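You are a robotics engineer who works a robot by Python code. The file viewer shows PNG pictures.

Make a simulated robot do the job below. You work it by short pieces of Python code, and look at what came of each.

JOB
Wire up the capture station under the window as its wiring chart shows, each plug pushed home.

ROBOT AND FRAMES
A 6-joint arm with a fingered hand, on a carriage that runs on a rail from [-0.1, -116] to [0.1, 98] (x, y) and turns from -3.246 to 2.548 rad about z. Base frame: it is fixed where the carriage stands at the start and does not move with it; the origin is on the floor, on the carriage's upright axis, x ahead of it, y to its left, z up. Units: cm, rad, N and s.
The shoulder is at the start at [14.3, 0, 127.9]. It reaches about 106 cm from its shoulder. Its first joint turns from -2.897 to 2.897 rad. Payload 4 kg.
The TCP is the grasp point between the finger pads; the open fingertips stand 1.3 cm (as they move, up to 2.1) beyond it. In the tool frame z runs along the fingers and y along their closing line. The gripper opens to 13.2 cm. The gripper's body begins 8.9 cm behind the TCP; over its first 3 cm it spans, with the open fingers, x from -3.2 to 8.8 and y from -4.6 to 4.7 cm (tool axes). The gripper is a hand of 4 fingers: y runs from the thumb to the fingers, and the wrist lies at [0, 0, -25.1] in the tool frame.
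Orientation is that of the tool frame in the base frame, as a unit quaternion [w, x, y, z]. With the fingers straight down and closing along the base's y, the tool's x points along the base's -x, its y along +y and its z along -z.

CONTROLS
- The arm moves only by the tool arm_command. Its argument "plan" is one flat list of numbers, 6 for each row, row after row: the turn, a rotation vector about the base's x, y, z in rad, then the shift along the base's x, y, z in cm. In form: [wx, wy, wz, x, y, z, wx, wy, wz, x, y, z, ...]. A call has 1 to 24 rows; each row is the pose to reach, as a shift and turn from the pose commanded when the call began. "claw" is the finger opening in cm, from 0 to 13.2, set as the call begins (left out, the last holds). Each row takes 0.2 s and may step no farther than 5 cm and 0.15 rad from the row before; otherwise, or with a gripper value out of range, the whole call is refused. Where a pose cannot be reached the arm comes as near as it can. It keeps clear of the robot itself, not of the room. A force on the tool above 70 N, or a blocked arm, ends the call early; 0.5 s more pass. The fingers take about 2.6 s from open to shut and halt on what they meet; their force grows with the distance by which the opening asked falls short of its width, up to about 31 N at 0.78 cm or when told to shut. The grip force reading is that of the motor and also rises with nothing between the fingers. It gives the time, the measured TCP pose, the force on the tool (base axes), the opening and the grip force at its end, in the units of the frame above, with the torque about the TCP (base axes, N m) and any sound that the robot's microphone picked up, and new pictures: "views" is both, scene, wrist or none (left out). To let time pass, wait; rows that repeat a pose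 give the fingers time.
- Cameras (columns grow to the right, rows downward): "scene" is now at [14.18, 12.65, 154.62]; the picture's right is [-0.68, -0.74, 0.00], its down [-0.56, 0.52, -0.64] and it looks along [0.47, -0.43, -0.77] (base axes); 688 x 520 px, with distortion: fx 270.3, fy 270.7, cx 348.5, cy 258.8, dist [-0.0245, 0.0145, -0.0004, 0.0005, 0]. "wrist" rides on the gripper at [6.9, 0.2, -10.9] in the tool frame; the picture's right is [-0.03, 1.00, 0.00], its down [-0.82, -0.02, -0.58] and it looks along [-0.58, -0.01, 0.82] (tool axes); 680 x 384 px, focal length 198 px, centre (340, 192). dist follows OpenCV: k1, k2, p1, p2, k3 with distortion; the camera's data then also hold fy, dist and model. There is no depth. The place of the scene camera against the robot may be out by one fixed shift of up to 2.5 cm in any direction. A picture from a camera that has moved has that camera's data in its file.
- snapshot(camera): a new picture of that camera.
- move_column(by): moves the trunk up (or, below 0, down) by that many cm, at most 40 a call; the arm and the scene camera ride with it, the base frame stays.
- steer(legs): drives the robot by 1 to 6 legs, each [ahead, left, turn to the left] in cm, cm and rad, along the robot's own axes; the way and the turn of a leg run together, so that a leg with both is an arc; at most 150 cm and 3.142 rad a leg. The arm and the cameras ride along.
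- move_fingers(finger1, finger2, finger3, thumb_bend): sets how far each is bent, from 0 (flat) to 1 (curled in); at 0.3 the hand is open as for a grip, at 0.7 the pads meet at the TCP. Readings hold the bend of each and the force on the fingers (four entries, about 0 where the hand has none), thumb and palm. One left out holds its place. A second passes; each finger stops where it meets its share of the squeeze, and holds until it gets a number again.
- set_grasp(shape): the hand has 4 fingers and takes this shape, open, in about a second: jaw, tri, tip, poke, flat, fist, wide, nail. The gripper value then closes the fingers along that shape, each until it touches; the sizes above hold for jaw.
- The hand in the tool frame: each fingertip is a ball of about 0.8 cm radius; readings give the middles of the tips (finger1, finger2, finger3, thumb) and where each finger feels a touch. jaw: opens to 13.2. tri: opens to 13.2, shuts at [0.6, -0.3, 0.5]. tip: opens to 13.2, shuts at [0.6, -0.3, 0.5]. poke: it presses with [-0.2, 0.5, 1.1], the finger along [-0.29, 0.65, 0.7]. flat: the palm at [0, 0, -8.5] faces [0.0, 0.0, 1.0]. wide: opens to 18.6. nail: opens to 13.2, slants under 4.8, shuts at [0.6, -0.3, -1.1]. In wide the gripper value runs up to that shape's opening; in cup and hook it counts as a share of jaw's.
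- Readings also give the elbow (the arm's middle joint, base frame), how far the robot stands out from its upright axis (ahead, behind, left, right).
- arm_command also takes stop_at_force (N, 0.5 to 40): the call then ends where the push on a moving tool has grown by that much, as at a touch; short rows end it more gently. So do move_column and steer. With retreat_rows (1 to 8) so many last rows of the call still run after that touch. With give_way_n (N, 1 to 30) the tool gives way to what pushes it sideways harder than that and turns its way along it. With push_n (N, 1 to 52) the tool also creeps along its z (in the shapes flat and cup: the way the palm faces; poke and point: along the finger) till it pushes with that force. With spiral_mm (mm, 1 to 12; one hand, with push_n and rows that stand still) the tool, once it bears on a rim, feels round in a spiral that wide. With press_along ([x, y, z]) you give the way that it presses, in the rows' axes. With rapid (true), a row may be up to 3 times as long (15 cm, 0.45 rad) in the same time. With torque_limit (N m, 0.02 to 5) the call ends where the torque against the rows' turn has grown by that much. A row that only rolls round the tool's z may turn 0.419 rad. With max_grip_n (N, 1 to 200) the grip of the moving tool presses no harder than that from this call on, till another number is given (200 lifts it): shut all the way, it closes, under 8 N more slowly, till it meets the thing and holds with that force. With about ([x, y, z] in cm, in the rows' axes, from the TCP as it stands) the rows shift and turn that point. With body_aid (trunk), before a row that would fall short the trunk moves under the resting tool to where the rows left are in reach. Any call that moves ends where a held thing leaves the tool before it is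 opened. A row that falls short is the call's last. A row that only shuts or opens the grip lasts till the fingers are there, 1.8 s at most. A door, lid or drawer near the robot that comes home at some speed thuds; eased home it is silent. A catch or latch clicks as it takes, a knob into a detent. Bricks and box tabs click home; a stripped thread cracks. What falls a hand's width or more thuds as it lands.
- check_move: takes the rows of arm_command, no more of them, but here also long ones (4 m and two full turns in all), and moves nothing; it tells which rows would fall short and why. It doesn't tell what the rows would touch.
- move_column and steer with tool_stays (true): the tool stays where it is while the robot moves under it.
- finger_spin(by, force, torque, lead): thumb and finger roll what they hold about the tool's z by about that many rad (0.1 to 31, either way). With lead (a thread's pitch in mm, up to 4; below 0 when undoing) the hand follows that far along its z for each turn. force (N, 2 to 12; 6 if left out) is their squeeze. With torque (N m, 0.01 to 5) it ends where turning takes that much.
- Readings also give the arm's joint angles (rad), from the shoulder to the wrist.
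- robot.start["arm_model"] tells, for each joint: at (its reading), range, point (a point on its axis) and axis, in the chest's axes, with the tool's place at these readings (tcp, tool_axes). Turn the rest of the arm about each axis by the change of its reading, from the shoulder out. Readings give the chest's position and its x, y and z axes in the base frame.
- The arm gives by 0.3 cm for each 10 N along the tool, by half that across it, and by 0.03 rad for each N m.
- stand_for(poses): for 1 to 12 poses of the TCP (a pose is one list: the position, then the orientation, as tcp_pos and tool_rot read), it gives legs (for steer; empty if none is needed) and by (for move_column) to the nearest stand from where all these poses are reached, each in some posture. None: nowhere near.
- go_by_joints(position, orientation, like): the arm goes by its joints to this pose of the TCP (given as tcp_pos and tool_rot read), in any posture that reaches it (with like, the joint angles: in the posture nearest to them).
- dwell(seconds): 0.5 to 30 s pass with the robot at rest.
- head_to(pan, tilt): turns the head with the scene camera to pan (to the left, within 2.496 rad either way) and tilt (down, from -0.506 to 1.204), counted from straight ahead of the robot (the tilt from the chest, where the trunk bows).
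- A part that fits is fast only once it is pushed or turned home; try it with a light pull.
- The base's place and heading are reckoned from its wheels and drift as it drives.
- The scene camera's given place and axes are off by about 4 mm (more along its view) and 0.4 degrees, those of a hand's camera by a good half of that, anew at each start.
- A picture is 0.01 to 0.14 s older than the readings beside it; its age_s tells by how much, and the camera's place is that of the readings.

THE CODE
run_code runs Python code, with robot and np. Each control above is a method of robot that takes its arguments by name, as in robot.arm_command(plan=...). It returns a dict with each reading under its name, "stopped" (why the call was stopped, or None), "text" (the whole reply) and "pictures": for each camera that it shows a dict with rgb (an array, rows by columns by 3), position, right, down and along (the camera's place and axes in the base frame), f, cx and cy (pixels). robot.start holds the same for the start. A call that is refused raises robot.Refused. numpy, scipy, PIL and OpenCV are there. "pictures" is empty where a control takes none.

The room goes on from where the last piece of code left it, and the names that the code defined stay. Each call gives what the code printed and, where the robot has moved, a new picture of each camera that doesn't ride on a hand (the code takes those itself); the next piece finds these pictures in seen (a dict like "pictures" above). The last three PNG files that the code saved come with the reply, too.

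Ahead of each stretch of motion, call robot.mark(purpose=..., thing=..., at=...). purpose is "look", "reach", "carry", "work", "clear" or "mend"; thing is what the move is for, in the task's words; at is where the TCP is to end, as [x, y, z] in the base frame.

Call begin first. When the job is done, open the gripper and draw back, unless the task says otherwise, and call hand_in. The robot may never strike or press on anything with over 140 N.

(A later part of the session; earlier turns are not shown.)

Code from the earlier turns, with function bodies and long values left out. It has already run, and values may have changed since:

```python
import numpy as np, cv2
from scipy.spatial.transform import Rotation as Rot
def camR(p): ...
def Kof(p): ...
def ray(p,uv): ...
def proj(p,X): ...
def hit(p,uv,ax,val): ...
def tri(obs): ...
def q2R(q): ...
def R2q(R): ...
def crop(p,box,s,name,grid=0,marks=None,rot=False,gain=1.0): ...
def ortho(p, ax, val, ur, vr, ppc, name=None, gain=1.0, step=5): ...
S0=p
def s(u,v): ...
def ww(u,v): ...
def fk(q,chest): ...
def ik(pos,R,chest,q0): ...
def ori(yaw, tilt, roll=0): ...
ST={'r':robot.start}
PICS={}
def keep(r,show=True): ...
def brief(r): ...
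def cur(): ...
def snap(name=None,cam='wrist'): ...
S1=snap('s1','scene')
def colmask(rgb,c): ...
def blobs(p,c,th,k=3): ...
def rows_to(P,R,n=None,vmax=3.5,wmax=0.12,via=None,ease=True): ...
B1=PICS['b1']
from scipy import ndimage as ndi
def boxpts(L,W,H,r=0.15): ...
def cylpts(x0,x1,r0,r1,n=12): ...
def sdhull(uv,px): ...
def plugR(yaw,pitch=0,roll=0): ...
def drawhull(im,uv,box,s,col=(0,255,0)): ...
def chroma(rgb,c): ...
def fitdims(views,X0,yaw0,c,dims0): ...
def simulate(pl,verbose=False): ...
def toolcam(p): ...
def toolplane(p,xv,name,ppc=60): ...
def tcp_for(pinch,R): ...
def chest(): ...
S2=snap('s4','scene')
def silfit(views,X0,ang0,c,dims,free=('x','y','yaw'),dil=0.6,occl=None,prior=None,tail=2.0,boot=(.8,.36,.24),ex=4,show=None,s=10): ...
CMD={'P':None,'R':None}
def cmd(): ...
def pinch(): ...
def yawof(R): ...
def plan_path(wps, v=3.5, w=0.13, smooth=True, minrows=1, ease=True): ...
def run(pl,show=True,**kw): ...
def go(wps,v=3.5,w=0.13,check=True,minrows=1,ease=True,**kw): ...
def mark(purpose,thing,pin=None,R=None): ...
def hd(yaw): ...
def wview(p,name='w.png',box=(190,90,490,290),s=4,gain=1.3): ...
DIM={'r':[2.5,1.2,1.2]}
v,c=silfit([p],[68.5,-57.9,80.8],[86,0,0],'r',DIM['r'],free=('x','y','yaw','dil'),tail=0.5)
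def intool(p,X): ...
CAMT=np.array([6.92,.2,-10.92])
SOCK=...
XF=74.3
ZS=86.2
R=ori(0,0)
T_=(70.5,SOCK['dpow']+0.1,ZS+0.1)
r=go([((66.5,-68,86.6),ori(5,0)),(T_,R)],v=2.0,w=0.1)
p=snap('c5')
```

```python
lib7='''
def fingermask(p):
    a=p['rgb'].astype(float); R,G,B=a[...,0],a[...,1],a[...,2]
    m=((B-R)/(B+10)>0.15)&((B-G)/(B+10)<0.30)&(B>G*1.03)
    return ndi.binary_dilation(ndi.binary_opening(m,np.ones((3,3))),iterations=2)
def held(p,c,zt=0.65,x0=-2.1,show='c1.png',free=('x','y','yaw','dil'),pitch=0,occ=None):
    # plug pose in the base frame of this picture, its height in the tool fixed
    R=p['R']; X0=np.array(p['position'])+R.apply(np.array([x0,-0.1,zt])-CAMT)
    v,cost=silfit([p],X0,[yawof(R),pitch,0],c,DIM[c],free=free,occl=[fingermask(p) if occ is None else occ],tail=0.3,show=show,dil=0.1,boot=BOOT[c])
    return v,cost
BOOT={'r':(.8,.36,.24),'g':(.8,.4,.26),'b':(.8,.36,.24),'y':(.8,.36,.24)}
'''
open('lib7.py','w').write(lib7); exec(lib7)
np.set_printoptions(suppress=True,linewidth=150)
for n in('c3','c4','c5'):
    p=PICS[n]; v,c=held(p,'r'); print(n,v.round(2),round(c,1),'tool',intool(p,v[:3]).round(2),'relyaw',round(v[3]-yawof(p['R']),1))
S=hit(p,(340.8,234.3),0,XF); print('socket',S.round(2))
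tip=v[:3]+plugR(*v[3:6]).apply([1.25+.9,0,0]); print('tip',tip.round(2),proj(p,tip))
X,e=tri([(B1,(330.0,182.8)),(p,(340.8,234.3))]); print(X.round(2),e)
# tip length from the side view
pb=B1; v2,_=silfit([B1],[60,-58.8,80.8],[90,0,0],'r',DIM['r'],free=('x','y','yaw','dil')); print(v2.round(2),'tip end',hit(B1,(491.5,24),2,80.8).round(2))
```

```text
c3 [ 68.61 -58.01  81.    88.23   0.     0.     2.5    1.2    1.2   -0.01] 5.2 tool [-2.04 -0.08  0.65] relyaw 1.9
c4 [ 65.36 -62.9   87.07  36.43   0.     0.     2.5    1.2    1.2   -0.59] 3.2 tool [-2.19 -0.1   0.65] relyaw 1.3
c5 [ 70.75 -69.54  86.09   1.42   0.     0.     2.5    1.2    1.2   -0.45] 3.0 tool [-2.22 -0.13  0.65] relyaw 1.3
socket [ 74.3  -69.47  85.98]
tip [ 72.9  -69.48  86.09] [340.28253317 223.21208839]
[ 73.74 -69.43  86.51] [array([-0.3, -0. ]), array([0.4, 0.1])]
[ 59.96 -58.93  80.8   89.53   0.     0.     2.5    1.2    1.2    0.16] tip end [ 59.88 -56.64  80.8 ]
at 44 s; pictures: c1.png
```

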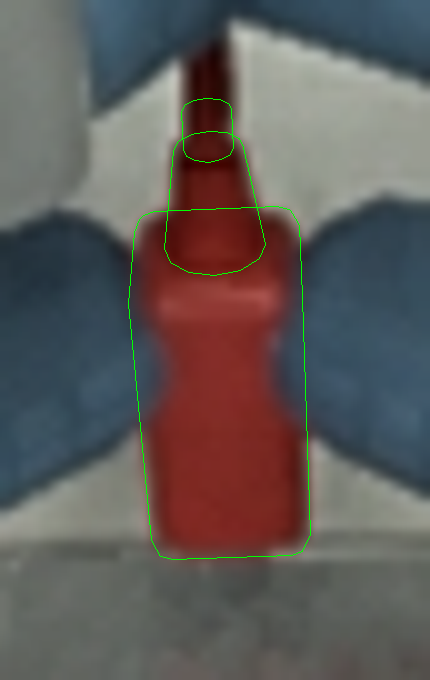

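```python
P0=pinch(); R=cmd()[1]; R=ori(-1.0,0)
mark('work','red power cable plug into DISK POWER',P0+[2.3,0,0.15],R)
r=go([(P0+[0.6,0.04,0.15],R),(P0+[2.7,0.04,0.15],R)],v=0.3,smooth=False,ease=False,stop_at_force=6) if False else None
pl=plan_path([(P0+[0.6,0.04,0.15],R),(P0+[2.7,0.04,0.15],R)],v=0.3,smooth=False,ease=False)
r=run(pl,stop_at_force=6); print(r['text'])
p=snap('c6'); wview(p); crop(p,(305,165,375,260),12,'c1.png',grid=10,gain=1.3)
print('cam-derived tcp',(np.array(p['position'])-p['R'].apply(CAMT)).round(2))
```

```text
t 46.2 stop stopped in row 8: the force on the tool changed by as much as was asked; the commanded pose now lies on the row's line, as far along as the tool got tcp [70.23, -69.27, 86.99] F [0.8, -0.3, 0.7] T [0.01, -0.04, -0.04] w 0.02 gf 30.8 q [-0.241, 0.204, 0.0, 2.224, 0.002, 0.719, -1.309]
    {'touch': [None, [-1.85, 0.45, 0.49], [-1.81, -0.73, 0.46], None], "joints allow a turn about the tool's z of": [4.189, -1.571], 'stopped in row 8': "the force on the tool changed by as much as was asked; the commanded pose now lies on the row's line, as far along as the tool got"}
time_s: 46.2
tcp_pos: [70.23, -69.27, 86.99]
tool_rot: [-0.002, 0.007, 1.0, 0.0]
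ft_force: [0.8, -0.3, 0.7]
ft_torque: [0.01, -0.04, -0.04]
gripper_width: 0.02
gripper_force: 30.8
shape: tip
bend: [0.72, 0.7, 0.67, 0.72]
finger forces: [0.0, 29.5, 31.2, 0.0, 0.0, 0.0]
fingertips: [[1.75, 0.36, 0.44], [-1.83, 0.92, 0.53], [-1.88, -1.32, 0.54], [1.78, -0.4, 0.37]]
touch: [-, [-1.85, 0.45, 0.49], [-1.81, -0.73, 0.46], -]
joint angles: [-0.241, 0.204, 0.0, 2.224, 0.002, 0.719, -1.309]
elbow: [43.4, -75.86, 137.65]
joints allow a turn about the tool's z of: [4.189, -1.571]
trunk travel left (down, up): [-28.7, 34.2]
robot x, y, heading: [-0.12, -79.3, 0.011]
stands out: [76.3, 30.0, 200.6, 59.7]
chest position: [31.4, -79.11, 97.27]
chest axes: [[1.0, 0.0093, 0.0], [-0.0093, 1.0, 0.0], [0.0, 0.0, 1.0]]
head pan, tilt: [0.148, 0.798]
stopped in row 8: the force on the tool changed by as much as was asked; the commanded pose now lies on the row's line, as far along as the tool got
cam-derived tcp [ 70.16 -69.21  87.02]
at 46 s; pictures: scene, w.png, c1.png
```

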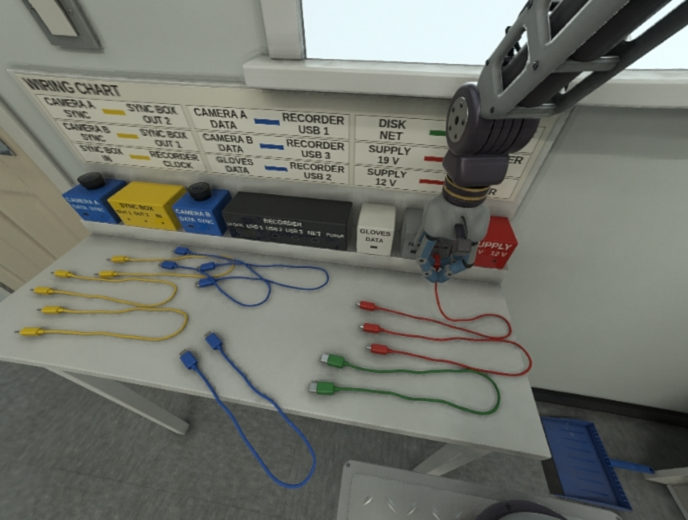

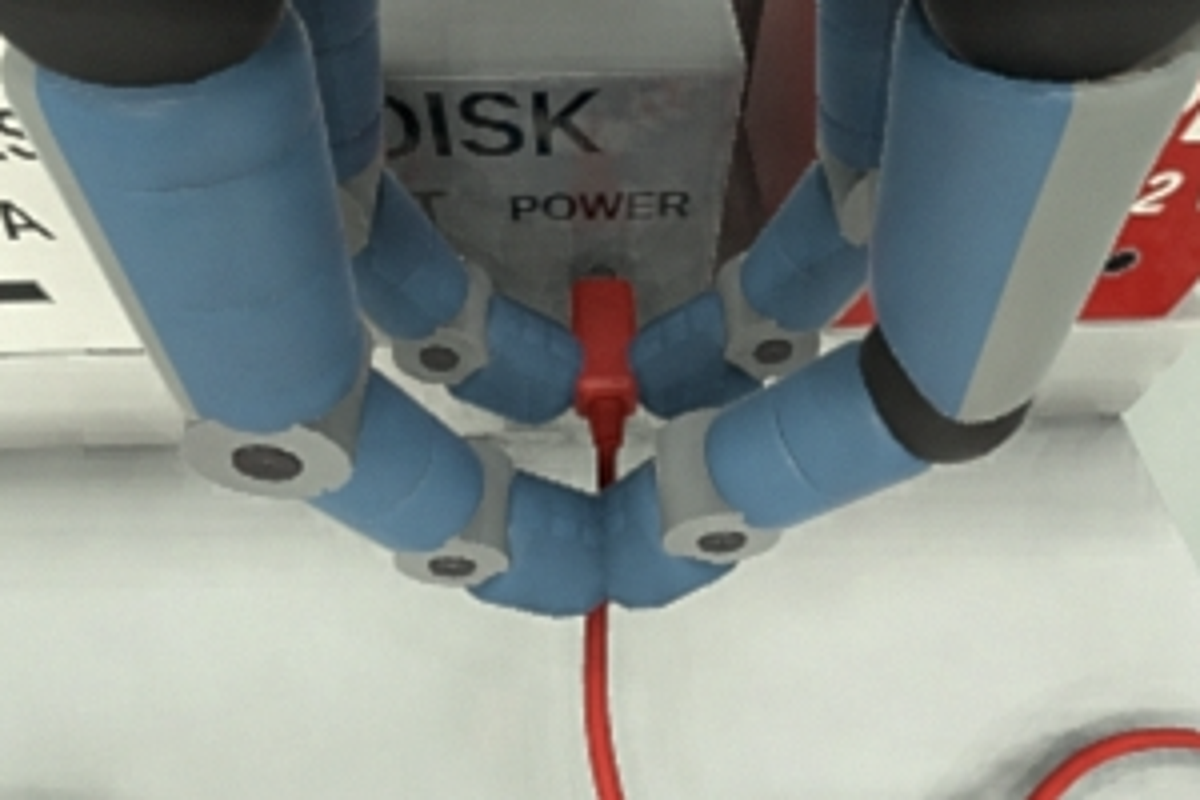

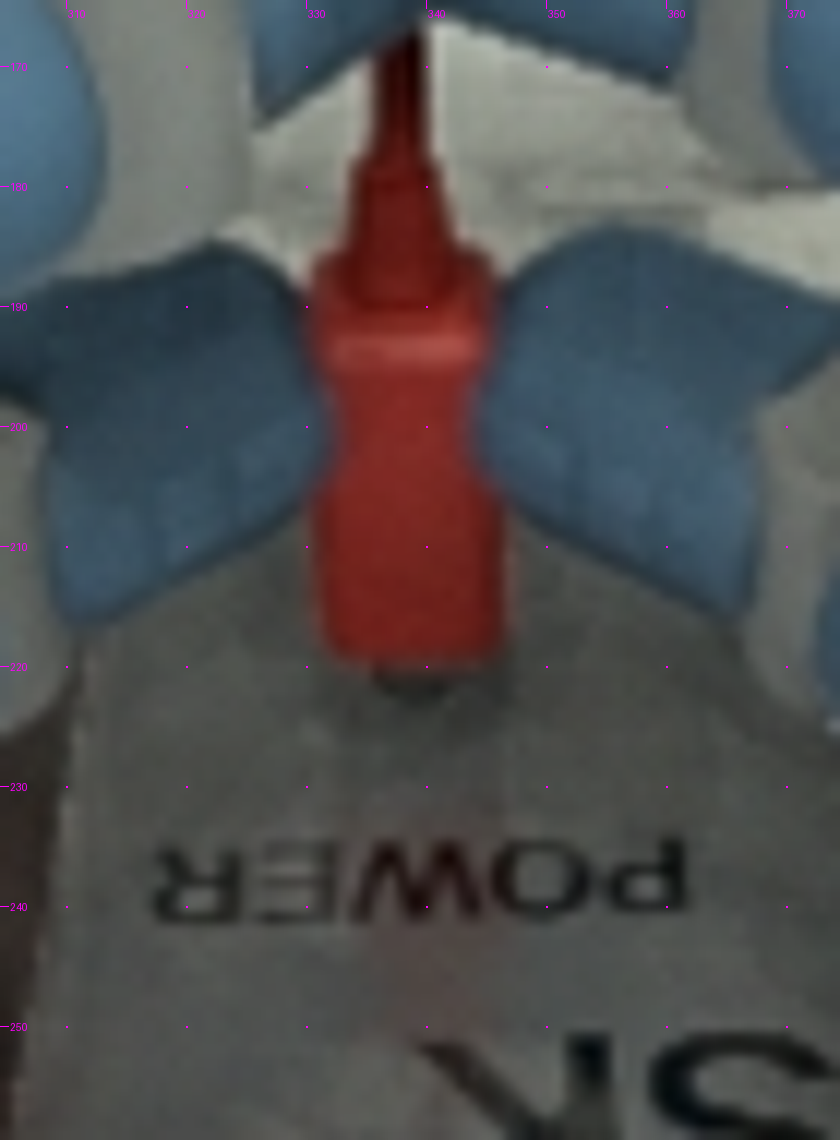

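```python
mark('work','red power cable plug into DISK POWER',pinch()+[0.7,0,0])
r=run([0,0,0,0,0,0]*8,push_n=15,press_along=[1,0,0]); print(r['text'])
p=snap('c7'); wview(p); crop(p,(305,165,375,260),12,'c1.png',grid=10,gain=1.3)
print('cam-derived tcp',(np.array(p['position'])-p['R'].apply(CAMT)).round(2))
```

```text
t 48.0 stop None tcp [70.79, -69.26, 86.96] F [-13.8, -2.4, 6.2] T [-0.03, -0.06, -0.11] w 0.02 gf 30.9 q [-0.237, 0.222, 0.0, 2.199, 0.002, 0.735, -1.311]
    {'mean force': [-8.7, -1.74, 2.78], 'touch': [None, [-1.79, 0.36, 0.52], [-1.86, -0.86, 0.53], None], "joints allow a turn about the tool's z of": [4.189, -1.571], 'heard': 'snap'}
time_s: 48.0
tcp_pos: [70.79, -69.26, 86.96]
tool_rot: [-0.007, 0.007, 1.0, -0.002]
ft_force: [-13.8, -2.4, 6.2]
mean force: [-8.7, -1.74, 2.78]
ft_torque: [-0.03, -0.06, -0.11]
gripper_width: 0.02
gripper_force: 30.9
shape: tip
bend: [0.72, 0.7, 0.67, 0.72]
finger forces: [0.0, 29.5, 32.9, 0.0, 0.0, 0.1]
fingertips: [[1.75, 0.36, 0.44], [-1.83, 0.92, 0.53], [-1.88, -1.32, 0.54], [1.78, -0.4, 0.37]]
touch: [-, [-1.79, 0.36, 0.52], [-1.86, -0.86, 0.53], -]
joint angles: [-0.237, 0.222, 0.0, 2.199, 0.002, 0.735, -1.311]
elbow: [44.32, -75.47, 137.93]
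joints allow a turn about the tool's z of: [4.189, -1.571]
trunk travel left (down, up): [-28.7, 34.2]
robot x, y, heading: [-0.12, -79.3, 0.011]
stands out: [77.1, 30.0, 200.6, 59.7]
chest position: [31.36, -79.11, 97.29]
chest axes: [[1.0, 0.0094, 0.0005], [-0.0094, 1.0, 0.0001], [-0.0005, -0.0001, 1.0]]
head pan, tilt: [0.148, 0.798]
heard: snap
cam-derived tcp [ 70.68 -69.17  86.99]
at 48 s; pictures: scene, w.png, c1.png
```

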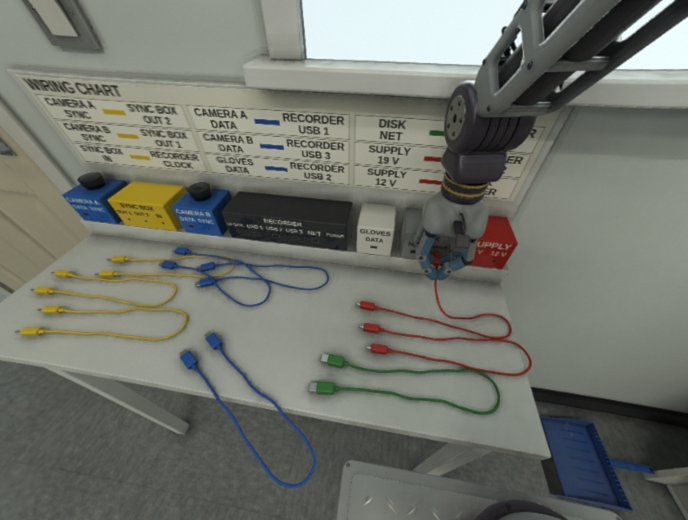

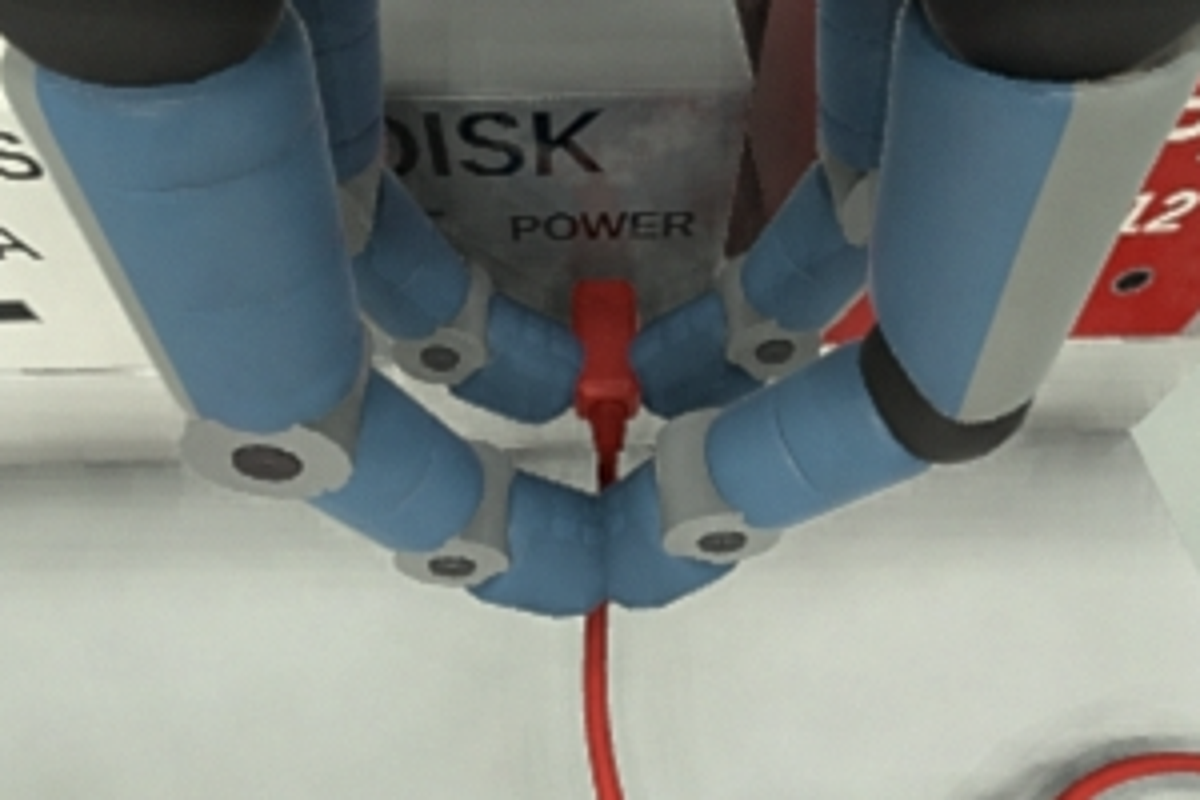

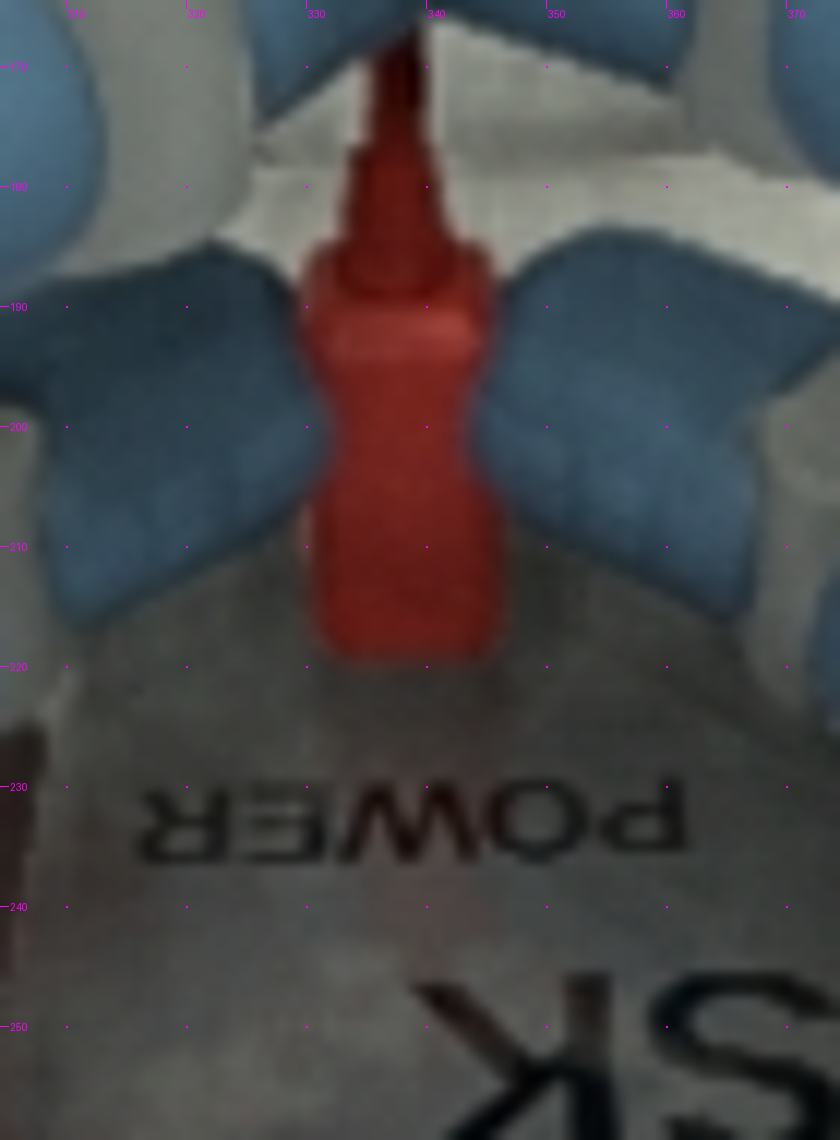

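```python
mark('work','red power cable plug, light pull')
r=run([0,0,0,-0.14,-0.02,0.06, 0,0,0,-0.27,-0.04,0.12, 0,0,0,-0.27,-0.04,0.12, 0,0,0,-0.27,-0.04,0.12])
p=snap('c8'); crop(p,(305,165,375,260),12,'c1.png',grid=10,gain=1.3)
print('cam-derived tcp',(np.array(p['position'])-p['R'].apply(CAMT)).round(2))
```

```text
t 48.8 stop None tcp [70.77, -69.29, 87.01] F [-8.3, -1.3, 1.8] T [0.01, 0.01, -0.08] w 0.02 gf 31.5 q [-0.237, 0.218, 0.0, 2.203, 0.002, 0.733, -1.312]
    {'mean force': [-8.25, -1.6, 2.44], 'touch': [None, [-1.83, 0.54, 0.4], [-1.74, -0.79, 0.49], None], "joints allow a turn about the tool's z of": [4.189, -1.571]}
cam-derived tcp [ 70.77 -69.18  87.07]
at 49 s; pictures: scene, c1.png
```

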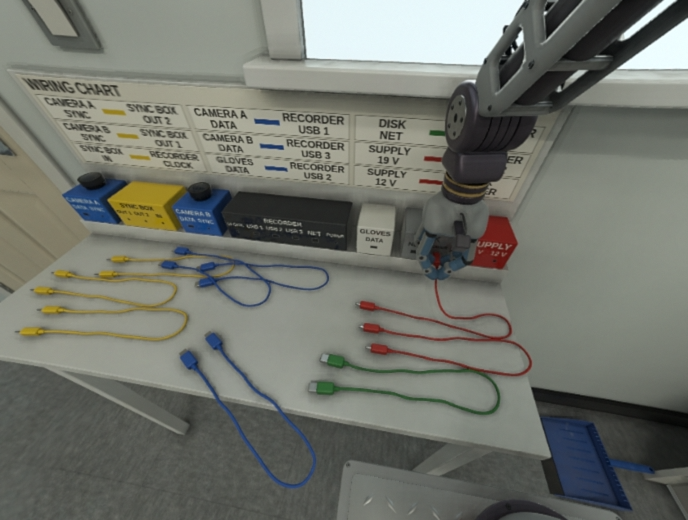

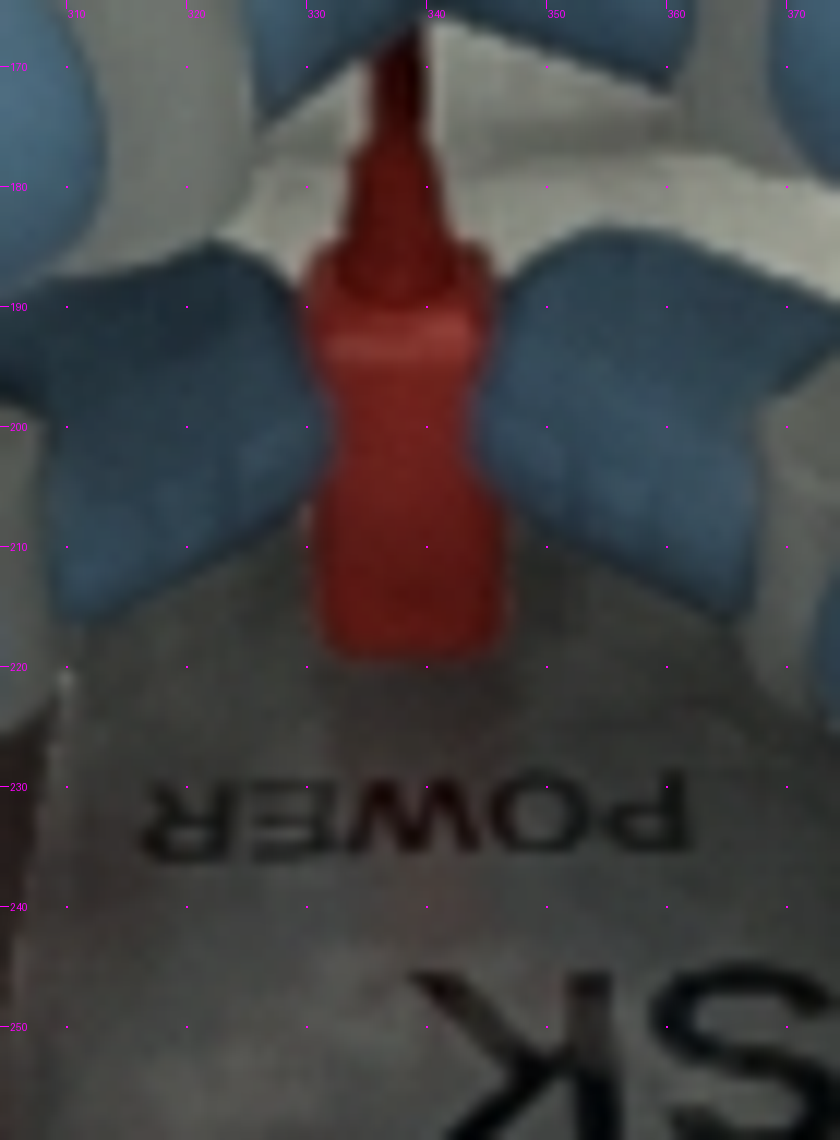

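```python
r=run([0,0,0,-0.28,-0.02,0.0, 0,0,0,-0.55,-0.04,0.0, 0,0,0,-0.55,-0.04,0.0, 0,0,0,-0.55,-0.04,0.0])
p=snap('c9'); crop(p,(305,165,375,260),12,'c1.png',grid=10,gain=1.3)
print('cam-derived tcp',(np.array(p['position'])-p['R'].apply(CAMT)).round(2))
```

```text
t 49.7 stop None tcp [70.57, -69.17, 87.0] F [2.3, -1.2, 0.0] T [-0.04, -0.04, -0.05] w 0.02 gf 30.6 q [-0.237, 0.213, 0.0, 2.21, 0.002, 0.726, -1.312]
    {'mean force': [2.35, -0.76, 0.15], 'touch': [None, [-1.88, 0.51, 0.55], [-1.76, -0.83, 0.48], None], "joints allow a turn about the tool's z of": [4.189, -1.571]}
!! off command [ 0.6   0.17 -0.08]
cam-derived tcp [ 70.52 -69.36  87.06]
at 50 s; pictures: scene, c1.png
```

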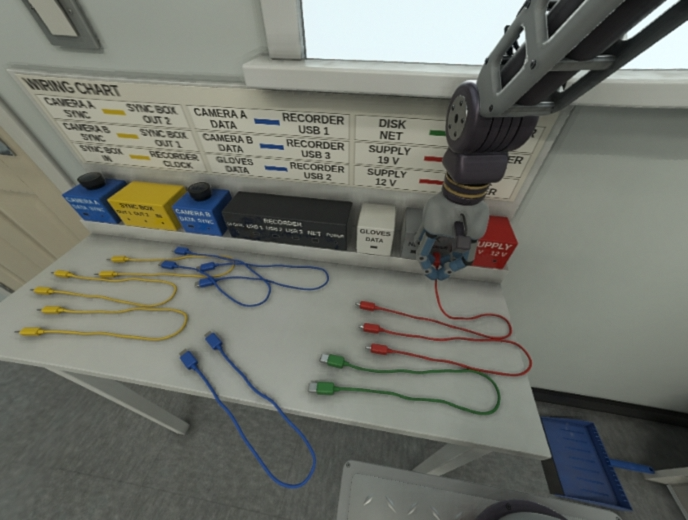

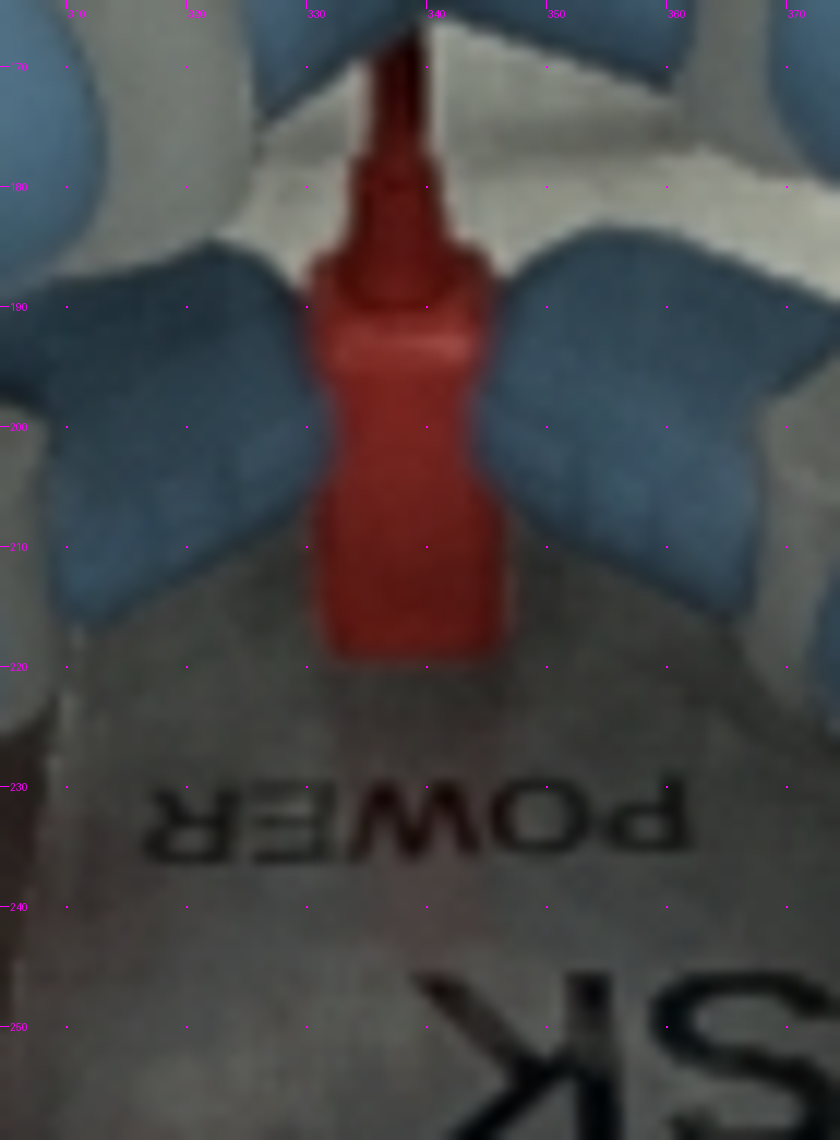

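```python
lib8='''
DONE={}
def handspheres(op):
    t=op/2+0.8; S=[]
    chain=[(t,.58,.85),(t+1.45,-1.1,.9),(t*.55+3.45,-4.3,1.05),(3.2,-8.7,1.3)]
    for x in(-1.83,1.8):
        for sg in(-1,1):
            for (y0,z0,r0),(y1,z1,r1) in zip(chain[:-1],chain[1:]):
                for a in np.linspace(0,1,5): S.append([x,sg*(y0+(y1-y0)*a),z0+(z1-z0)*a,r0+(r1-r0)*a])
    for x in(-2.5,2.5):
        for y in(-3.7,0,3.7):
            for z in(-9.8,-13): S.append([x,y,z,1.0])
    S.append([7.3,0,-11,2.0]); S.append([0,0,-25,6.5])
    return np.array(S)
def boxd(W,lo,hi):
    d=np.maximum(np.array(lo)-W,W-np.array(hi)); return np.linalg.norm(np.maximum(d,0),axis=1)+np.minimum(d.max(1),0)
def clear(pl,op,skip=()):
    P0,Rc=cmd(); S=handspheres(op); out={}
    obs={'dev':([XF,-83,80],[90,10,92.3]),'wall':([83,-120,80],[99,30,200]),'sill':([77,-130,112],[99,-35,118])}
    for k in DONE:
        if k not in skip: obs[k]=([XF-3.3,SOCK[k]-.8,ZS-.65],[XF,SOCK[k]+.8,ZS+.65])
    rows=np.array(pl).reshape(-1,6); rows=np.r_[np.zeros((1,6)),rows]
    for a,b in zip(rows[:-1],rows[1:]):
        for t in(.5,1):
            row=a+(b-a)*t; R=Rot.from_rotvec(row[:3])*Rc; W=R.apply(S[:,:3])+P0+row[3:]
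            for k,(lo,hi) in obs.items():
                d=(boxd(W,lo,hi)-S[:,3]).min(); out[k]=min(out.get(k,99),d)
    return {k:round(float(d),2) for k,d in out.items() if d<1.0}
def fresh():
    # take the commanded pose anew from the readings of the free hand
    p=snap(); P,R=cur(); CMD['P']=(P+np.array(p['position'])-R.apply(CAMT))/2; CMD['R']=R
def release(op,thing):
    mark('clear',thing)
    r=run([0,0,0,0,0,0],claw=op,show=False); fresh(); print('released',r['gripper_width'],r['ft_force'],r.get('heard')); return r
'''
open('lib8.py','w').write(lib8); exec(lib8)
DONE['dpow']=1
release(2.2,'red power cable plug')
P0=pinch(); yaw=88; R=ori(yaw,0); G=np.array([64.3,-57.75,0])-0.3*hd(yaw); H=(G[0],G[1],84.0)
wps=[(P0+[-0.8,0,2.6],cmd()[1]),((67,-66,90),ori(25,0)),((64.5,-58.5,88),ori(80,0)),(H,R)]
pl=plan_path(wps); print(len(pl)//6,clear(pl,2.2),simulate(pl))
mark('reach','red power cable, second plug',H,R)
r=go(wps)
p=snap('d1'); wview(p)
v,c=silfit([p],[64.3,-57.75,80.8],[88,0,0],'r',DIM['r'],free=('x','y','yaw','dil'),tail=0.5,show='c1.png',occl=[fingermask(p)]); print(v.round(2),c)
```

```text
released 2.4 [-0.4, -0.2, -0.5] None
14 {'sill': 0.07, 'dpow': 0.18} {'maxstep': np.float64(0.11), 'err': np.float64(0.0), 'margin': np.float64(0.26), 'minj6': np.float64(0.62), 'qend': array([-0.53,  0.21,  0.  ,  2.3 , -0.  ,  0.62, -2.58])}
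t 54.1 stop None tcp [64.25, -59.82, 84.56] F [0.0, -0.8, 0.6] T [-0.01, -0.04, -0.02] w 2.4 gf 0.0 q [-0.522, 0.211, 0.0, 2.302, 0.005, 0.628, -2.576]
    {"joints allow a turn about the tool's z of": [5.585, -0.349]}
[ 64.34 -57.71  80.8   86.51   0.     0.     2.5    1.2    1.2    0.13] 2.884447217769592
at 54 s; pictures: scene, w.png, c1.png
```

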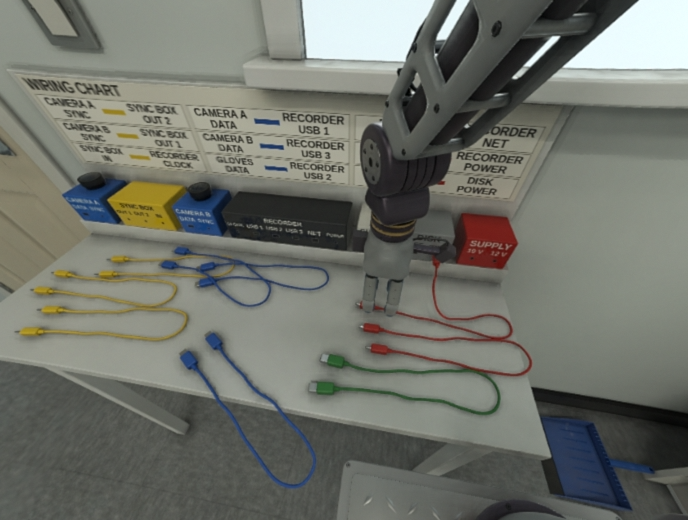

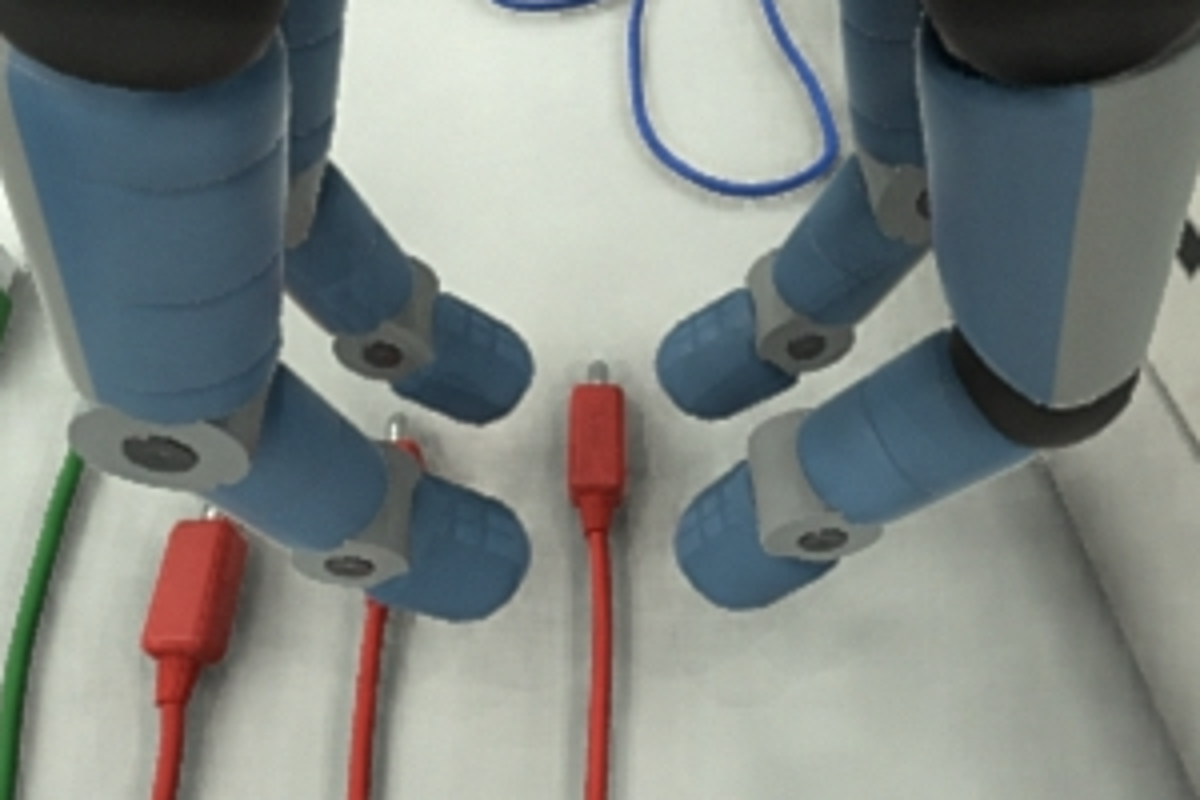

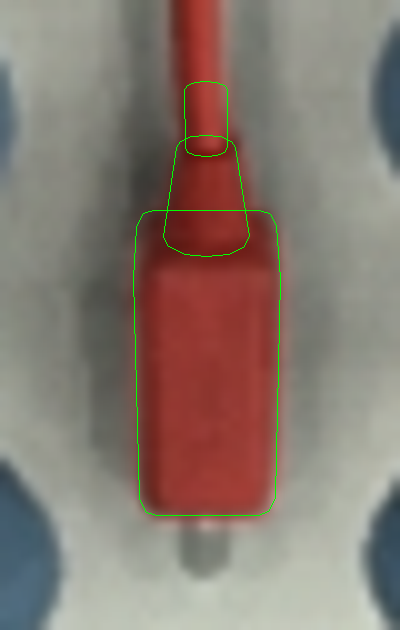

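```python
print('sill corner',*tri([(S0,(140+748/4,90+182/4)),(S1,(140+644/3,120+228/3)),(S2,(612/2.5,60+28/2.5))]))
lib9='''
GR={}
def grab(v,thing,back=0.3,zpin=None,yaw=None):
    yaw=v[3] if yaw is None else yaw; R=ori(yaw,0); G=v[:3]-back*hd(v[3])
    zp=81.0 if zpin is None else zpin
    mark('reach',thing,(G[0],G[1],zp),R)
    pl=plan_path([((G[0],G[1],zp+1.6),R),((G[0],G[1],zp-0.25),R)],v=0.5,ease=False)
    r=run(pl,stop_at_force=2.5,show=False); print('down: tcp',r['tcp_pos'],'F',r['ft_force'],'stop',bool(r['stopped']),r.get('touch'))
    return r
def shut():
    r=run([0,0,0,0,0,0.02],claw=0,show=False); fresh()
    print('shut: tcp',cmd()[0].round(2),'F',r['ft_force'],'forces',r['finger forces'],'touch',r.get('touch'),'tips',r['fingertips'][1:3]); GR['z']=cmd()[0][2]
    return r
'''
open('lib9.py','w').write(lib9); exec(lib9)
r=grab(v,'red power cable, second plug')
assert abs(r['tcp_pos'][2]-81.55)<0.3
r=shut()
p=snap('d2'); v,c=held(p,'r',zt=cmd()[0][2]-80.9); print(v.round(2),intool(p,v[:3]).round(2),v[3]-yawof(p['R']))
assert min(r['finger forces'][1:3])>15
P0=pinch(); R=ori(-0.5,0); T_=(70.4,SOCK['12V']+0.1,86.45)
wps=[(P0+[0,0,5],cmd()[1]),((62,-66,90),ori(55,0)),((63,-79,88.5),ori(5,0)),((67.5,T_[1],86.6),R),(T_,R)]
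pl=plan_path(wps,v=3); print(len(pl)//6,clear(pl,1.2),simulate(pl))
mark('carry','red power cable plug to SUPPLY 12 V',T_,R)
r=go(wps,v=3); print(r['finger forces'])
p=snap('d3'); wview(p); crop(p,(305,165,375,260),12,'c1.png',grid=10,gain=1.3)
```

```text
sill corner [ 77.37278186 -36.62996439 116.17334014] [array([-0.2,  1.1]), array([0.4, 0.2]), array([-0.3, -2.7])]
down: tcp [64.3, -59.75, 81.46] F [-0.7, -0.3, 0.8] stop True [[2.13, 1.83, 1.35], None, None, None]
shut: tcp [ 64.05 -59.83  81.48] F [0.2, -0.1, 0.6] forces [0.0, 16.0, 16.3, 0.1, 0.0, 0.1] touch [None, [-1.86, 0.76, 0.45], [-1.95, -0.59, 0.37], None] tips [[-1.82, 1.22, 0.38], [-1.73, -1.12, 0.41]]
[ 64.17 -57.96  80.92  85.7    0.     0.     2.5    1.2    1.2    0.08] [-1.86  0.05  0.58] -0.8103393005163326
16 {} {'maxstep': np.float64(0.09), 'err': np.float64(0.0), 'margin': np.float64(0.1), 'minj6': np.float64(0.57), 'qend': array([ 0.02,  0.15,  0.  ,  2.31, -0.  ,  0.69, -1.59])}
t 62.0 stop None tcp [68.85, -79.96, 86.9] F [0.2, -0.1, -0.1] T [0.03, 0.01, -0.01] w 0.0 gf 30.3 q [0.03, 0.154, 0.0, 2.297, -0.003, 0.693, -1.576]
    {'touch': [None, [-1.83, 0.6, 0.31], [-1.89, -0.53, 0.44], None], "joints allow a turn about the tool's z of": [4.538, -1.396]}
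[0.0, 28.9, 29.0, 0.0, 0.1, 0.0]
at 62 s; pictures: scene, w.png, c1.png
```

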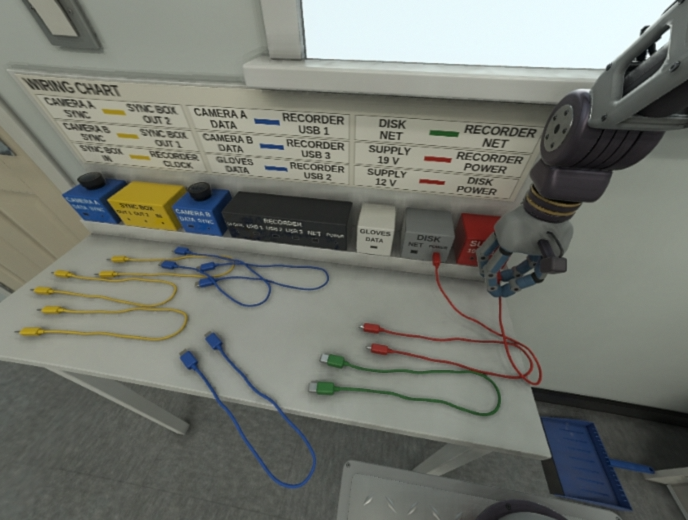

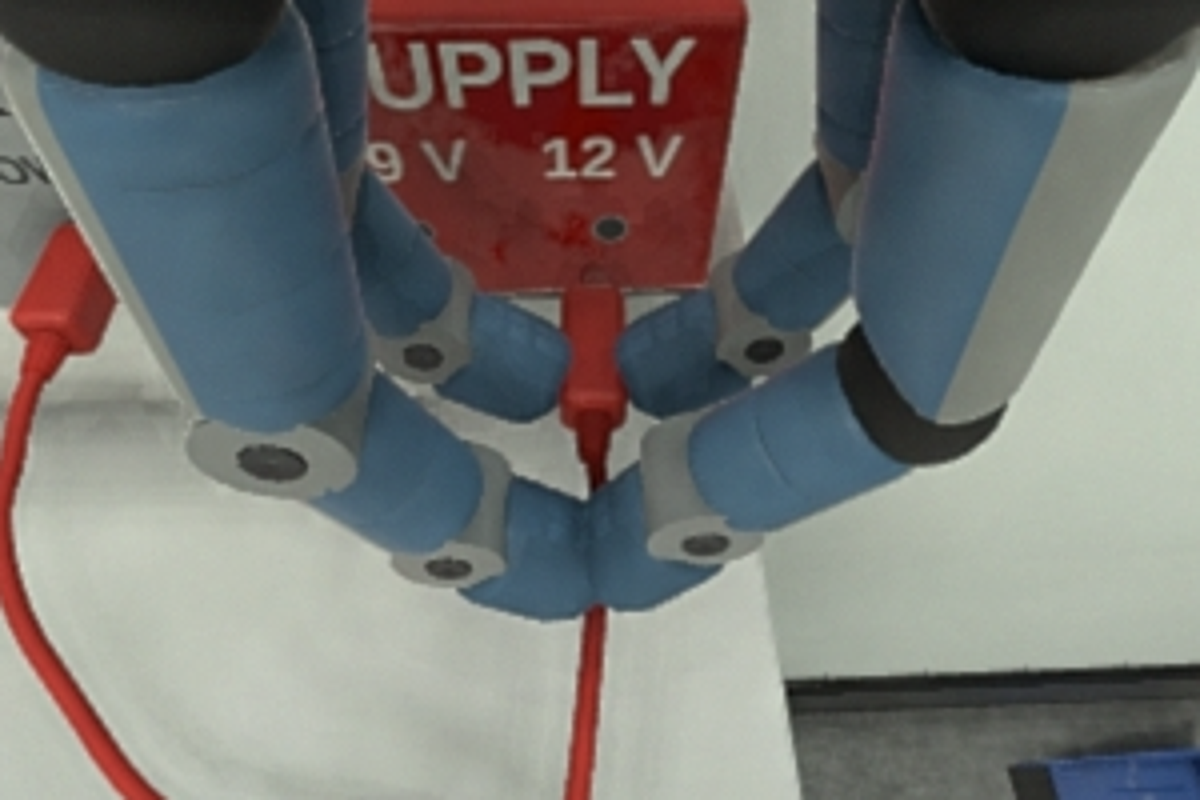

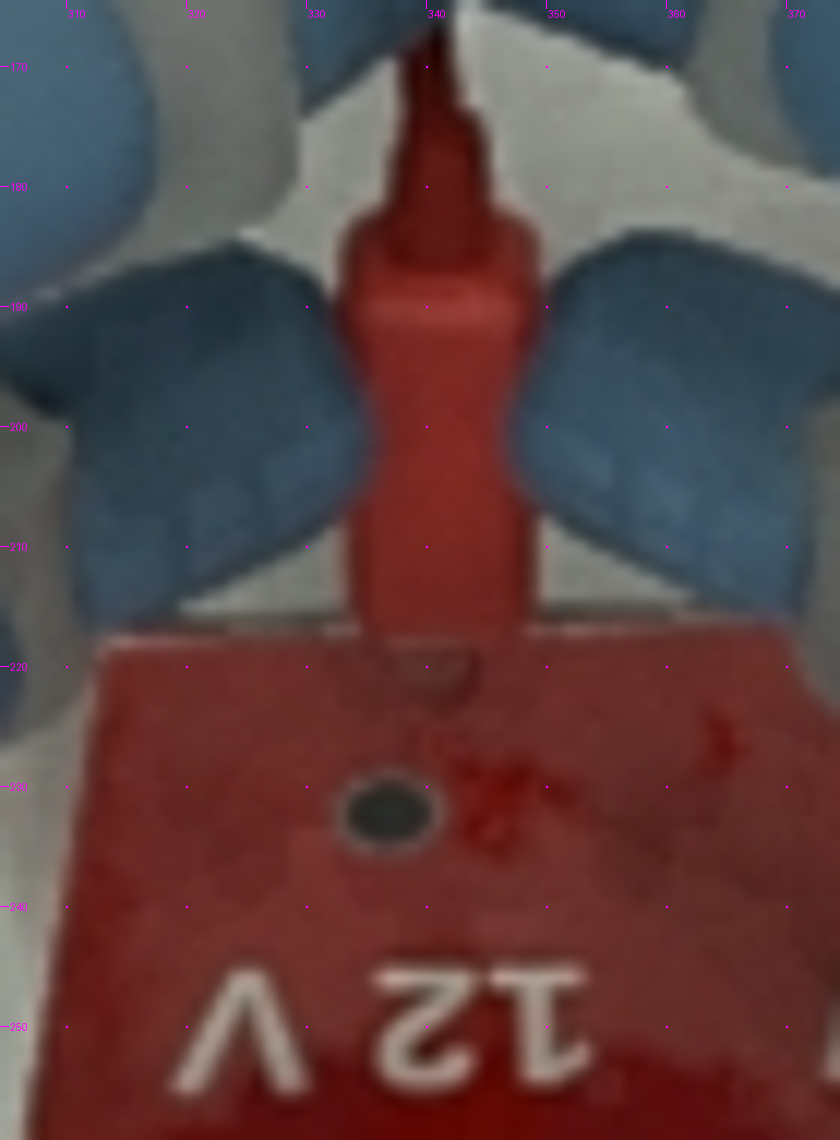

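```python
XE=73.9
def tcpnow(p):
    return (np.array(p['position'])-p['R'].apply(CAMT)+p['tcp'])/2
def offset(p,suv,tipuv,zt,rise=5.5):
    S=hit(p,suv,0,XE); zp=p['position'][2]-10.92-zt
    T=hit(p,tipuv,2,zp)
    dzv=S[2]-zp; dzk=GR['z']+rise-tcpnow(p)[2]
    print('socket',S.round(2),'tip',T.round(2),'dy',round(S[1]-T[1],2),'dz vis',round(dzv,2),'dz kin',round(dzk,2))
    return S[1]-T[1],dzv,dzk
GR['z']=81.62; offset(PICS['c5'],(340.8,234.3),(340.3,222),0.65+.07)
GR['z']=81.48; p=PICS['d3']
dy,dzv,dzk=offset(p,(336.9,232.2),(340.8,221.5),0.58)
print('axis',hit(p,(341.1,190),2,86.9).round(2),hit(p,(341.2,217),2,86.9).round(2), yawof(p['R']))
```

```text
socket [ 73.9  -69.46  86.35] tip [ 72.77 -69.48  86.09] dy 0.02 dz vis 0.26 dz kin 0.42
socket [ 73.9  -80.34  86.57] tip [ 72.89 -79.98  86.39] dy -0.36 dz vis 0.18 dz kin 0.05
axis [ 69.5  -79.84  86.9 ] [ 71.94 -79.92  86.9 ] -0.8022423866456465
at 62 s; pictures: none, as the robot has not moved
```

```python
lib10='''
def enter(dy,dz,dyaw,thing,fwd=1.9,pre=0.5):
    P0=pinch(); R=Rot.from_euler('z',dyaw,degrees=True)*cmd()[1]
    mark('work',thing,P0+[fwd+.4,dy,dz],R)
    pl=plan_path([(P0+[pre,dy,dz],R),(P0+[fwd,dy,dz],R)],v=0.3,smooth=False,ease=False)
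    r=run(pl,stop_at_force=6,show=False); print('enter: tcp',r['tcp_pos'],'F',r['ft_force'],'stop',bool(r['stopped']),r.get('heard'))
    return r
def press(n=15,rows=8,**kw):
    r=run([0,0,0,0,0,0]*rows,push_n=n,press_along=[1,0,0],show=False,**kw); print('press: tcp',r['tcp_pos'],'F',r['ft_force'],'stop',r['stopped'],'heard',r.get('heard'),r['finger forces'])
    return r
def tug(thing,want=3.0):
    F=np.array(ST['r']['ft_force']); d=np.array([(F[0]-want)/20,F[1]/40,F[2]/45])
    mark('work',thing+', light pull')
    r=run([float(x) for k in(.4,.8,1,1,1) for x in np.r_[0,0,0,d*k]],show=False) if False else None
    pl=[float(x) for k in(.4,.8,1,1,1) for x in np.r_[0,0,0,d*k]]
    r=keep(robot.arm_command(plan=pl),False); CMD['P']=None
    print('pull: tcp',r['tcp_pos'],'F',r.get('mean force'),'heard',r.get('heard')); return r
def zoom(p,name='c1.png',gain=1.3): crop(p,(300,165,380,260),11,name,grid=10,gain=gain)
'''
open('lib10.py','w').write(lib10); exec(lib10)
r=enter(-0.41,0.12,1.5,'red power cable plug into SUPPLY 12 V',fwd=1.7)
zoom(snap('d4'),'c2.png')
r=press()
zoom(snap('d5'))
```

```text
enter: tcp [70.37, -80.43, 87.01] F [-4.3, 0.9, -1.0] stop False None
press: tcp [71.0, -80.5, 87.08] F [-12.5, -1.9, -0.8] stop None heard snap [0.0, 28.4, 29.8, 0.1, 0.0, 0.0]
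at 66 s; pictures: scene, c2.png, c1.png
```

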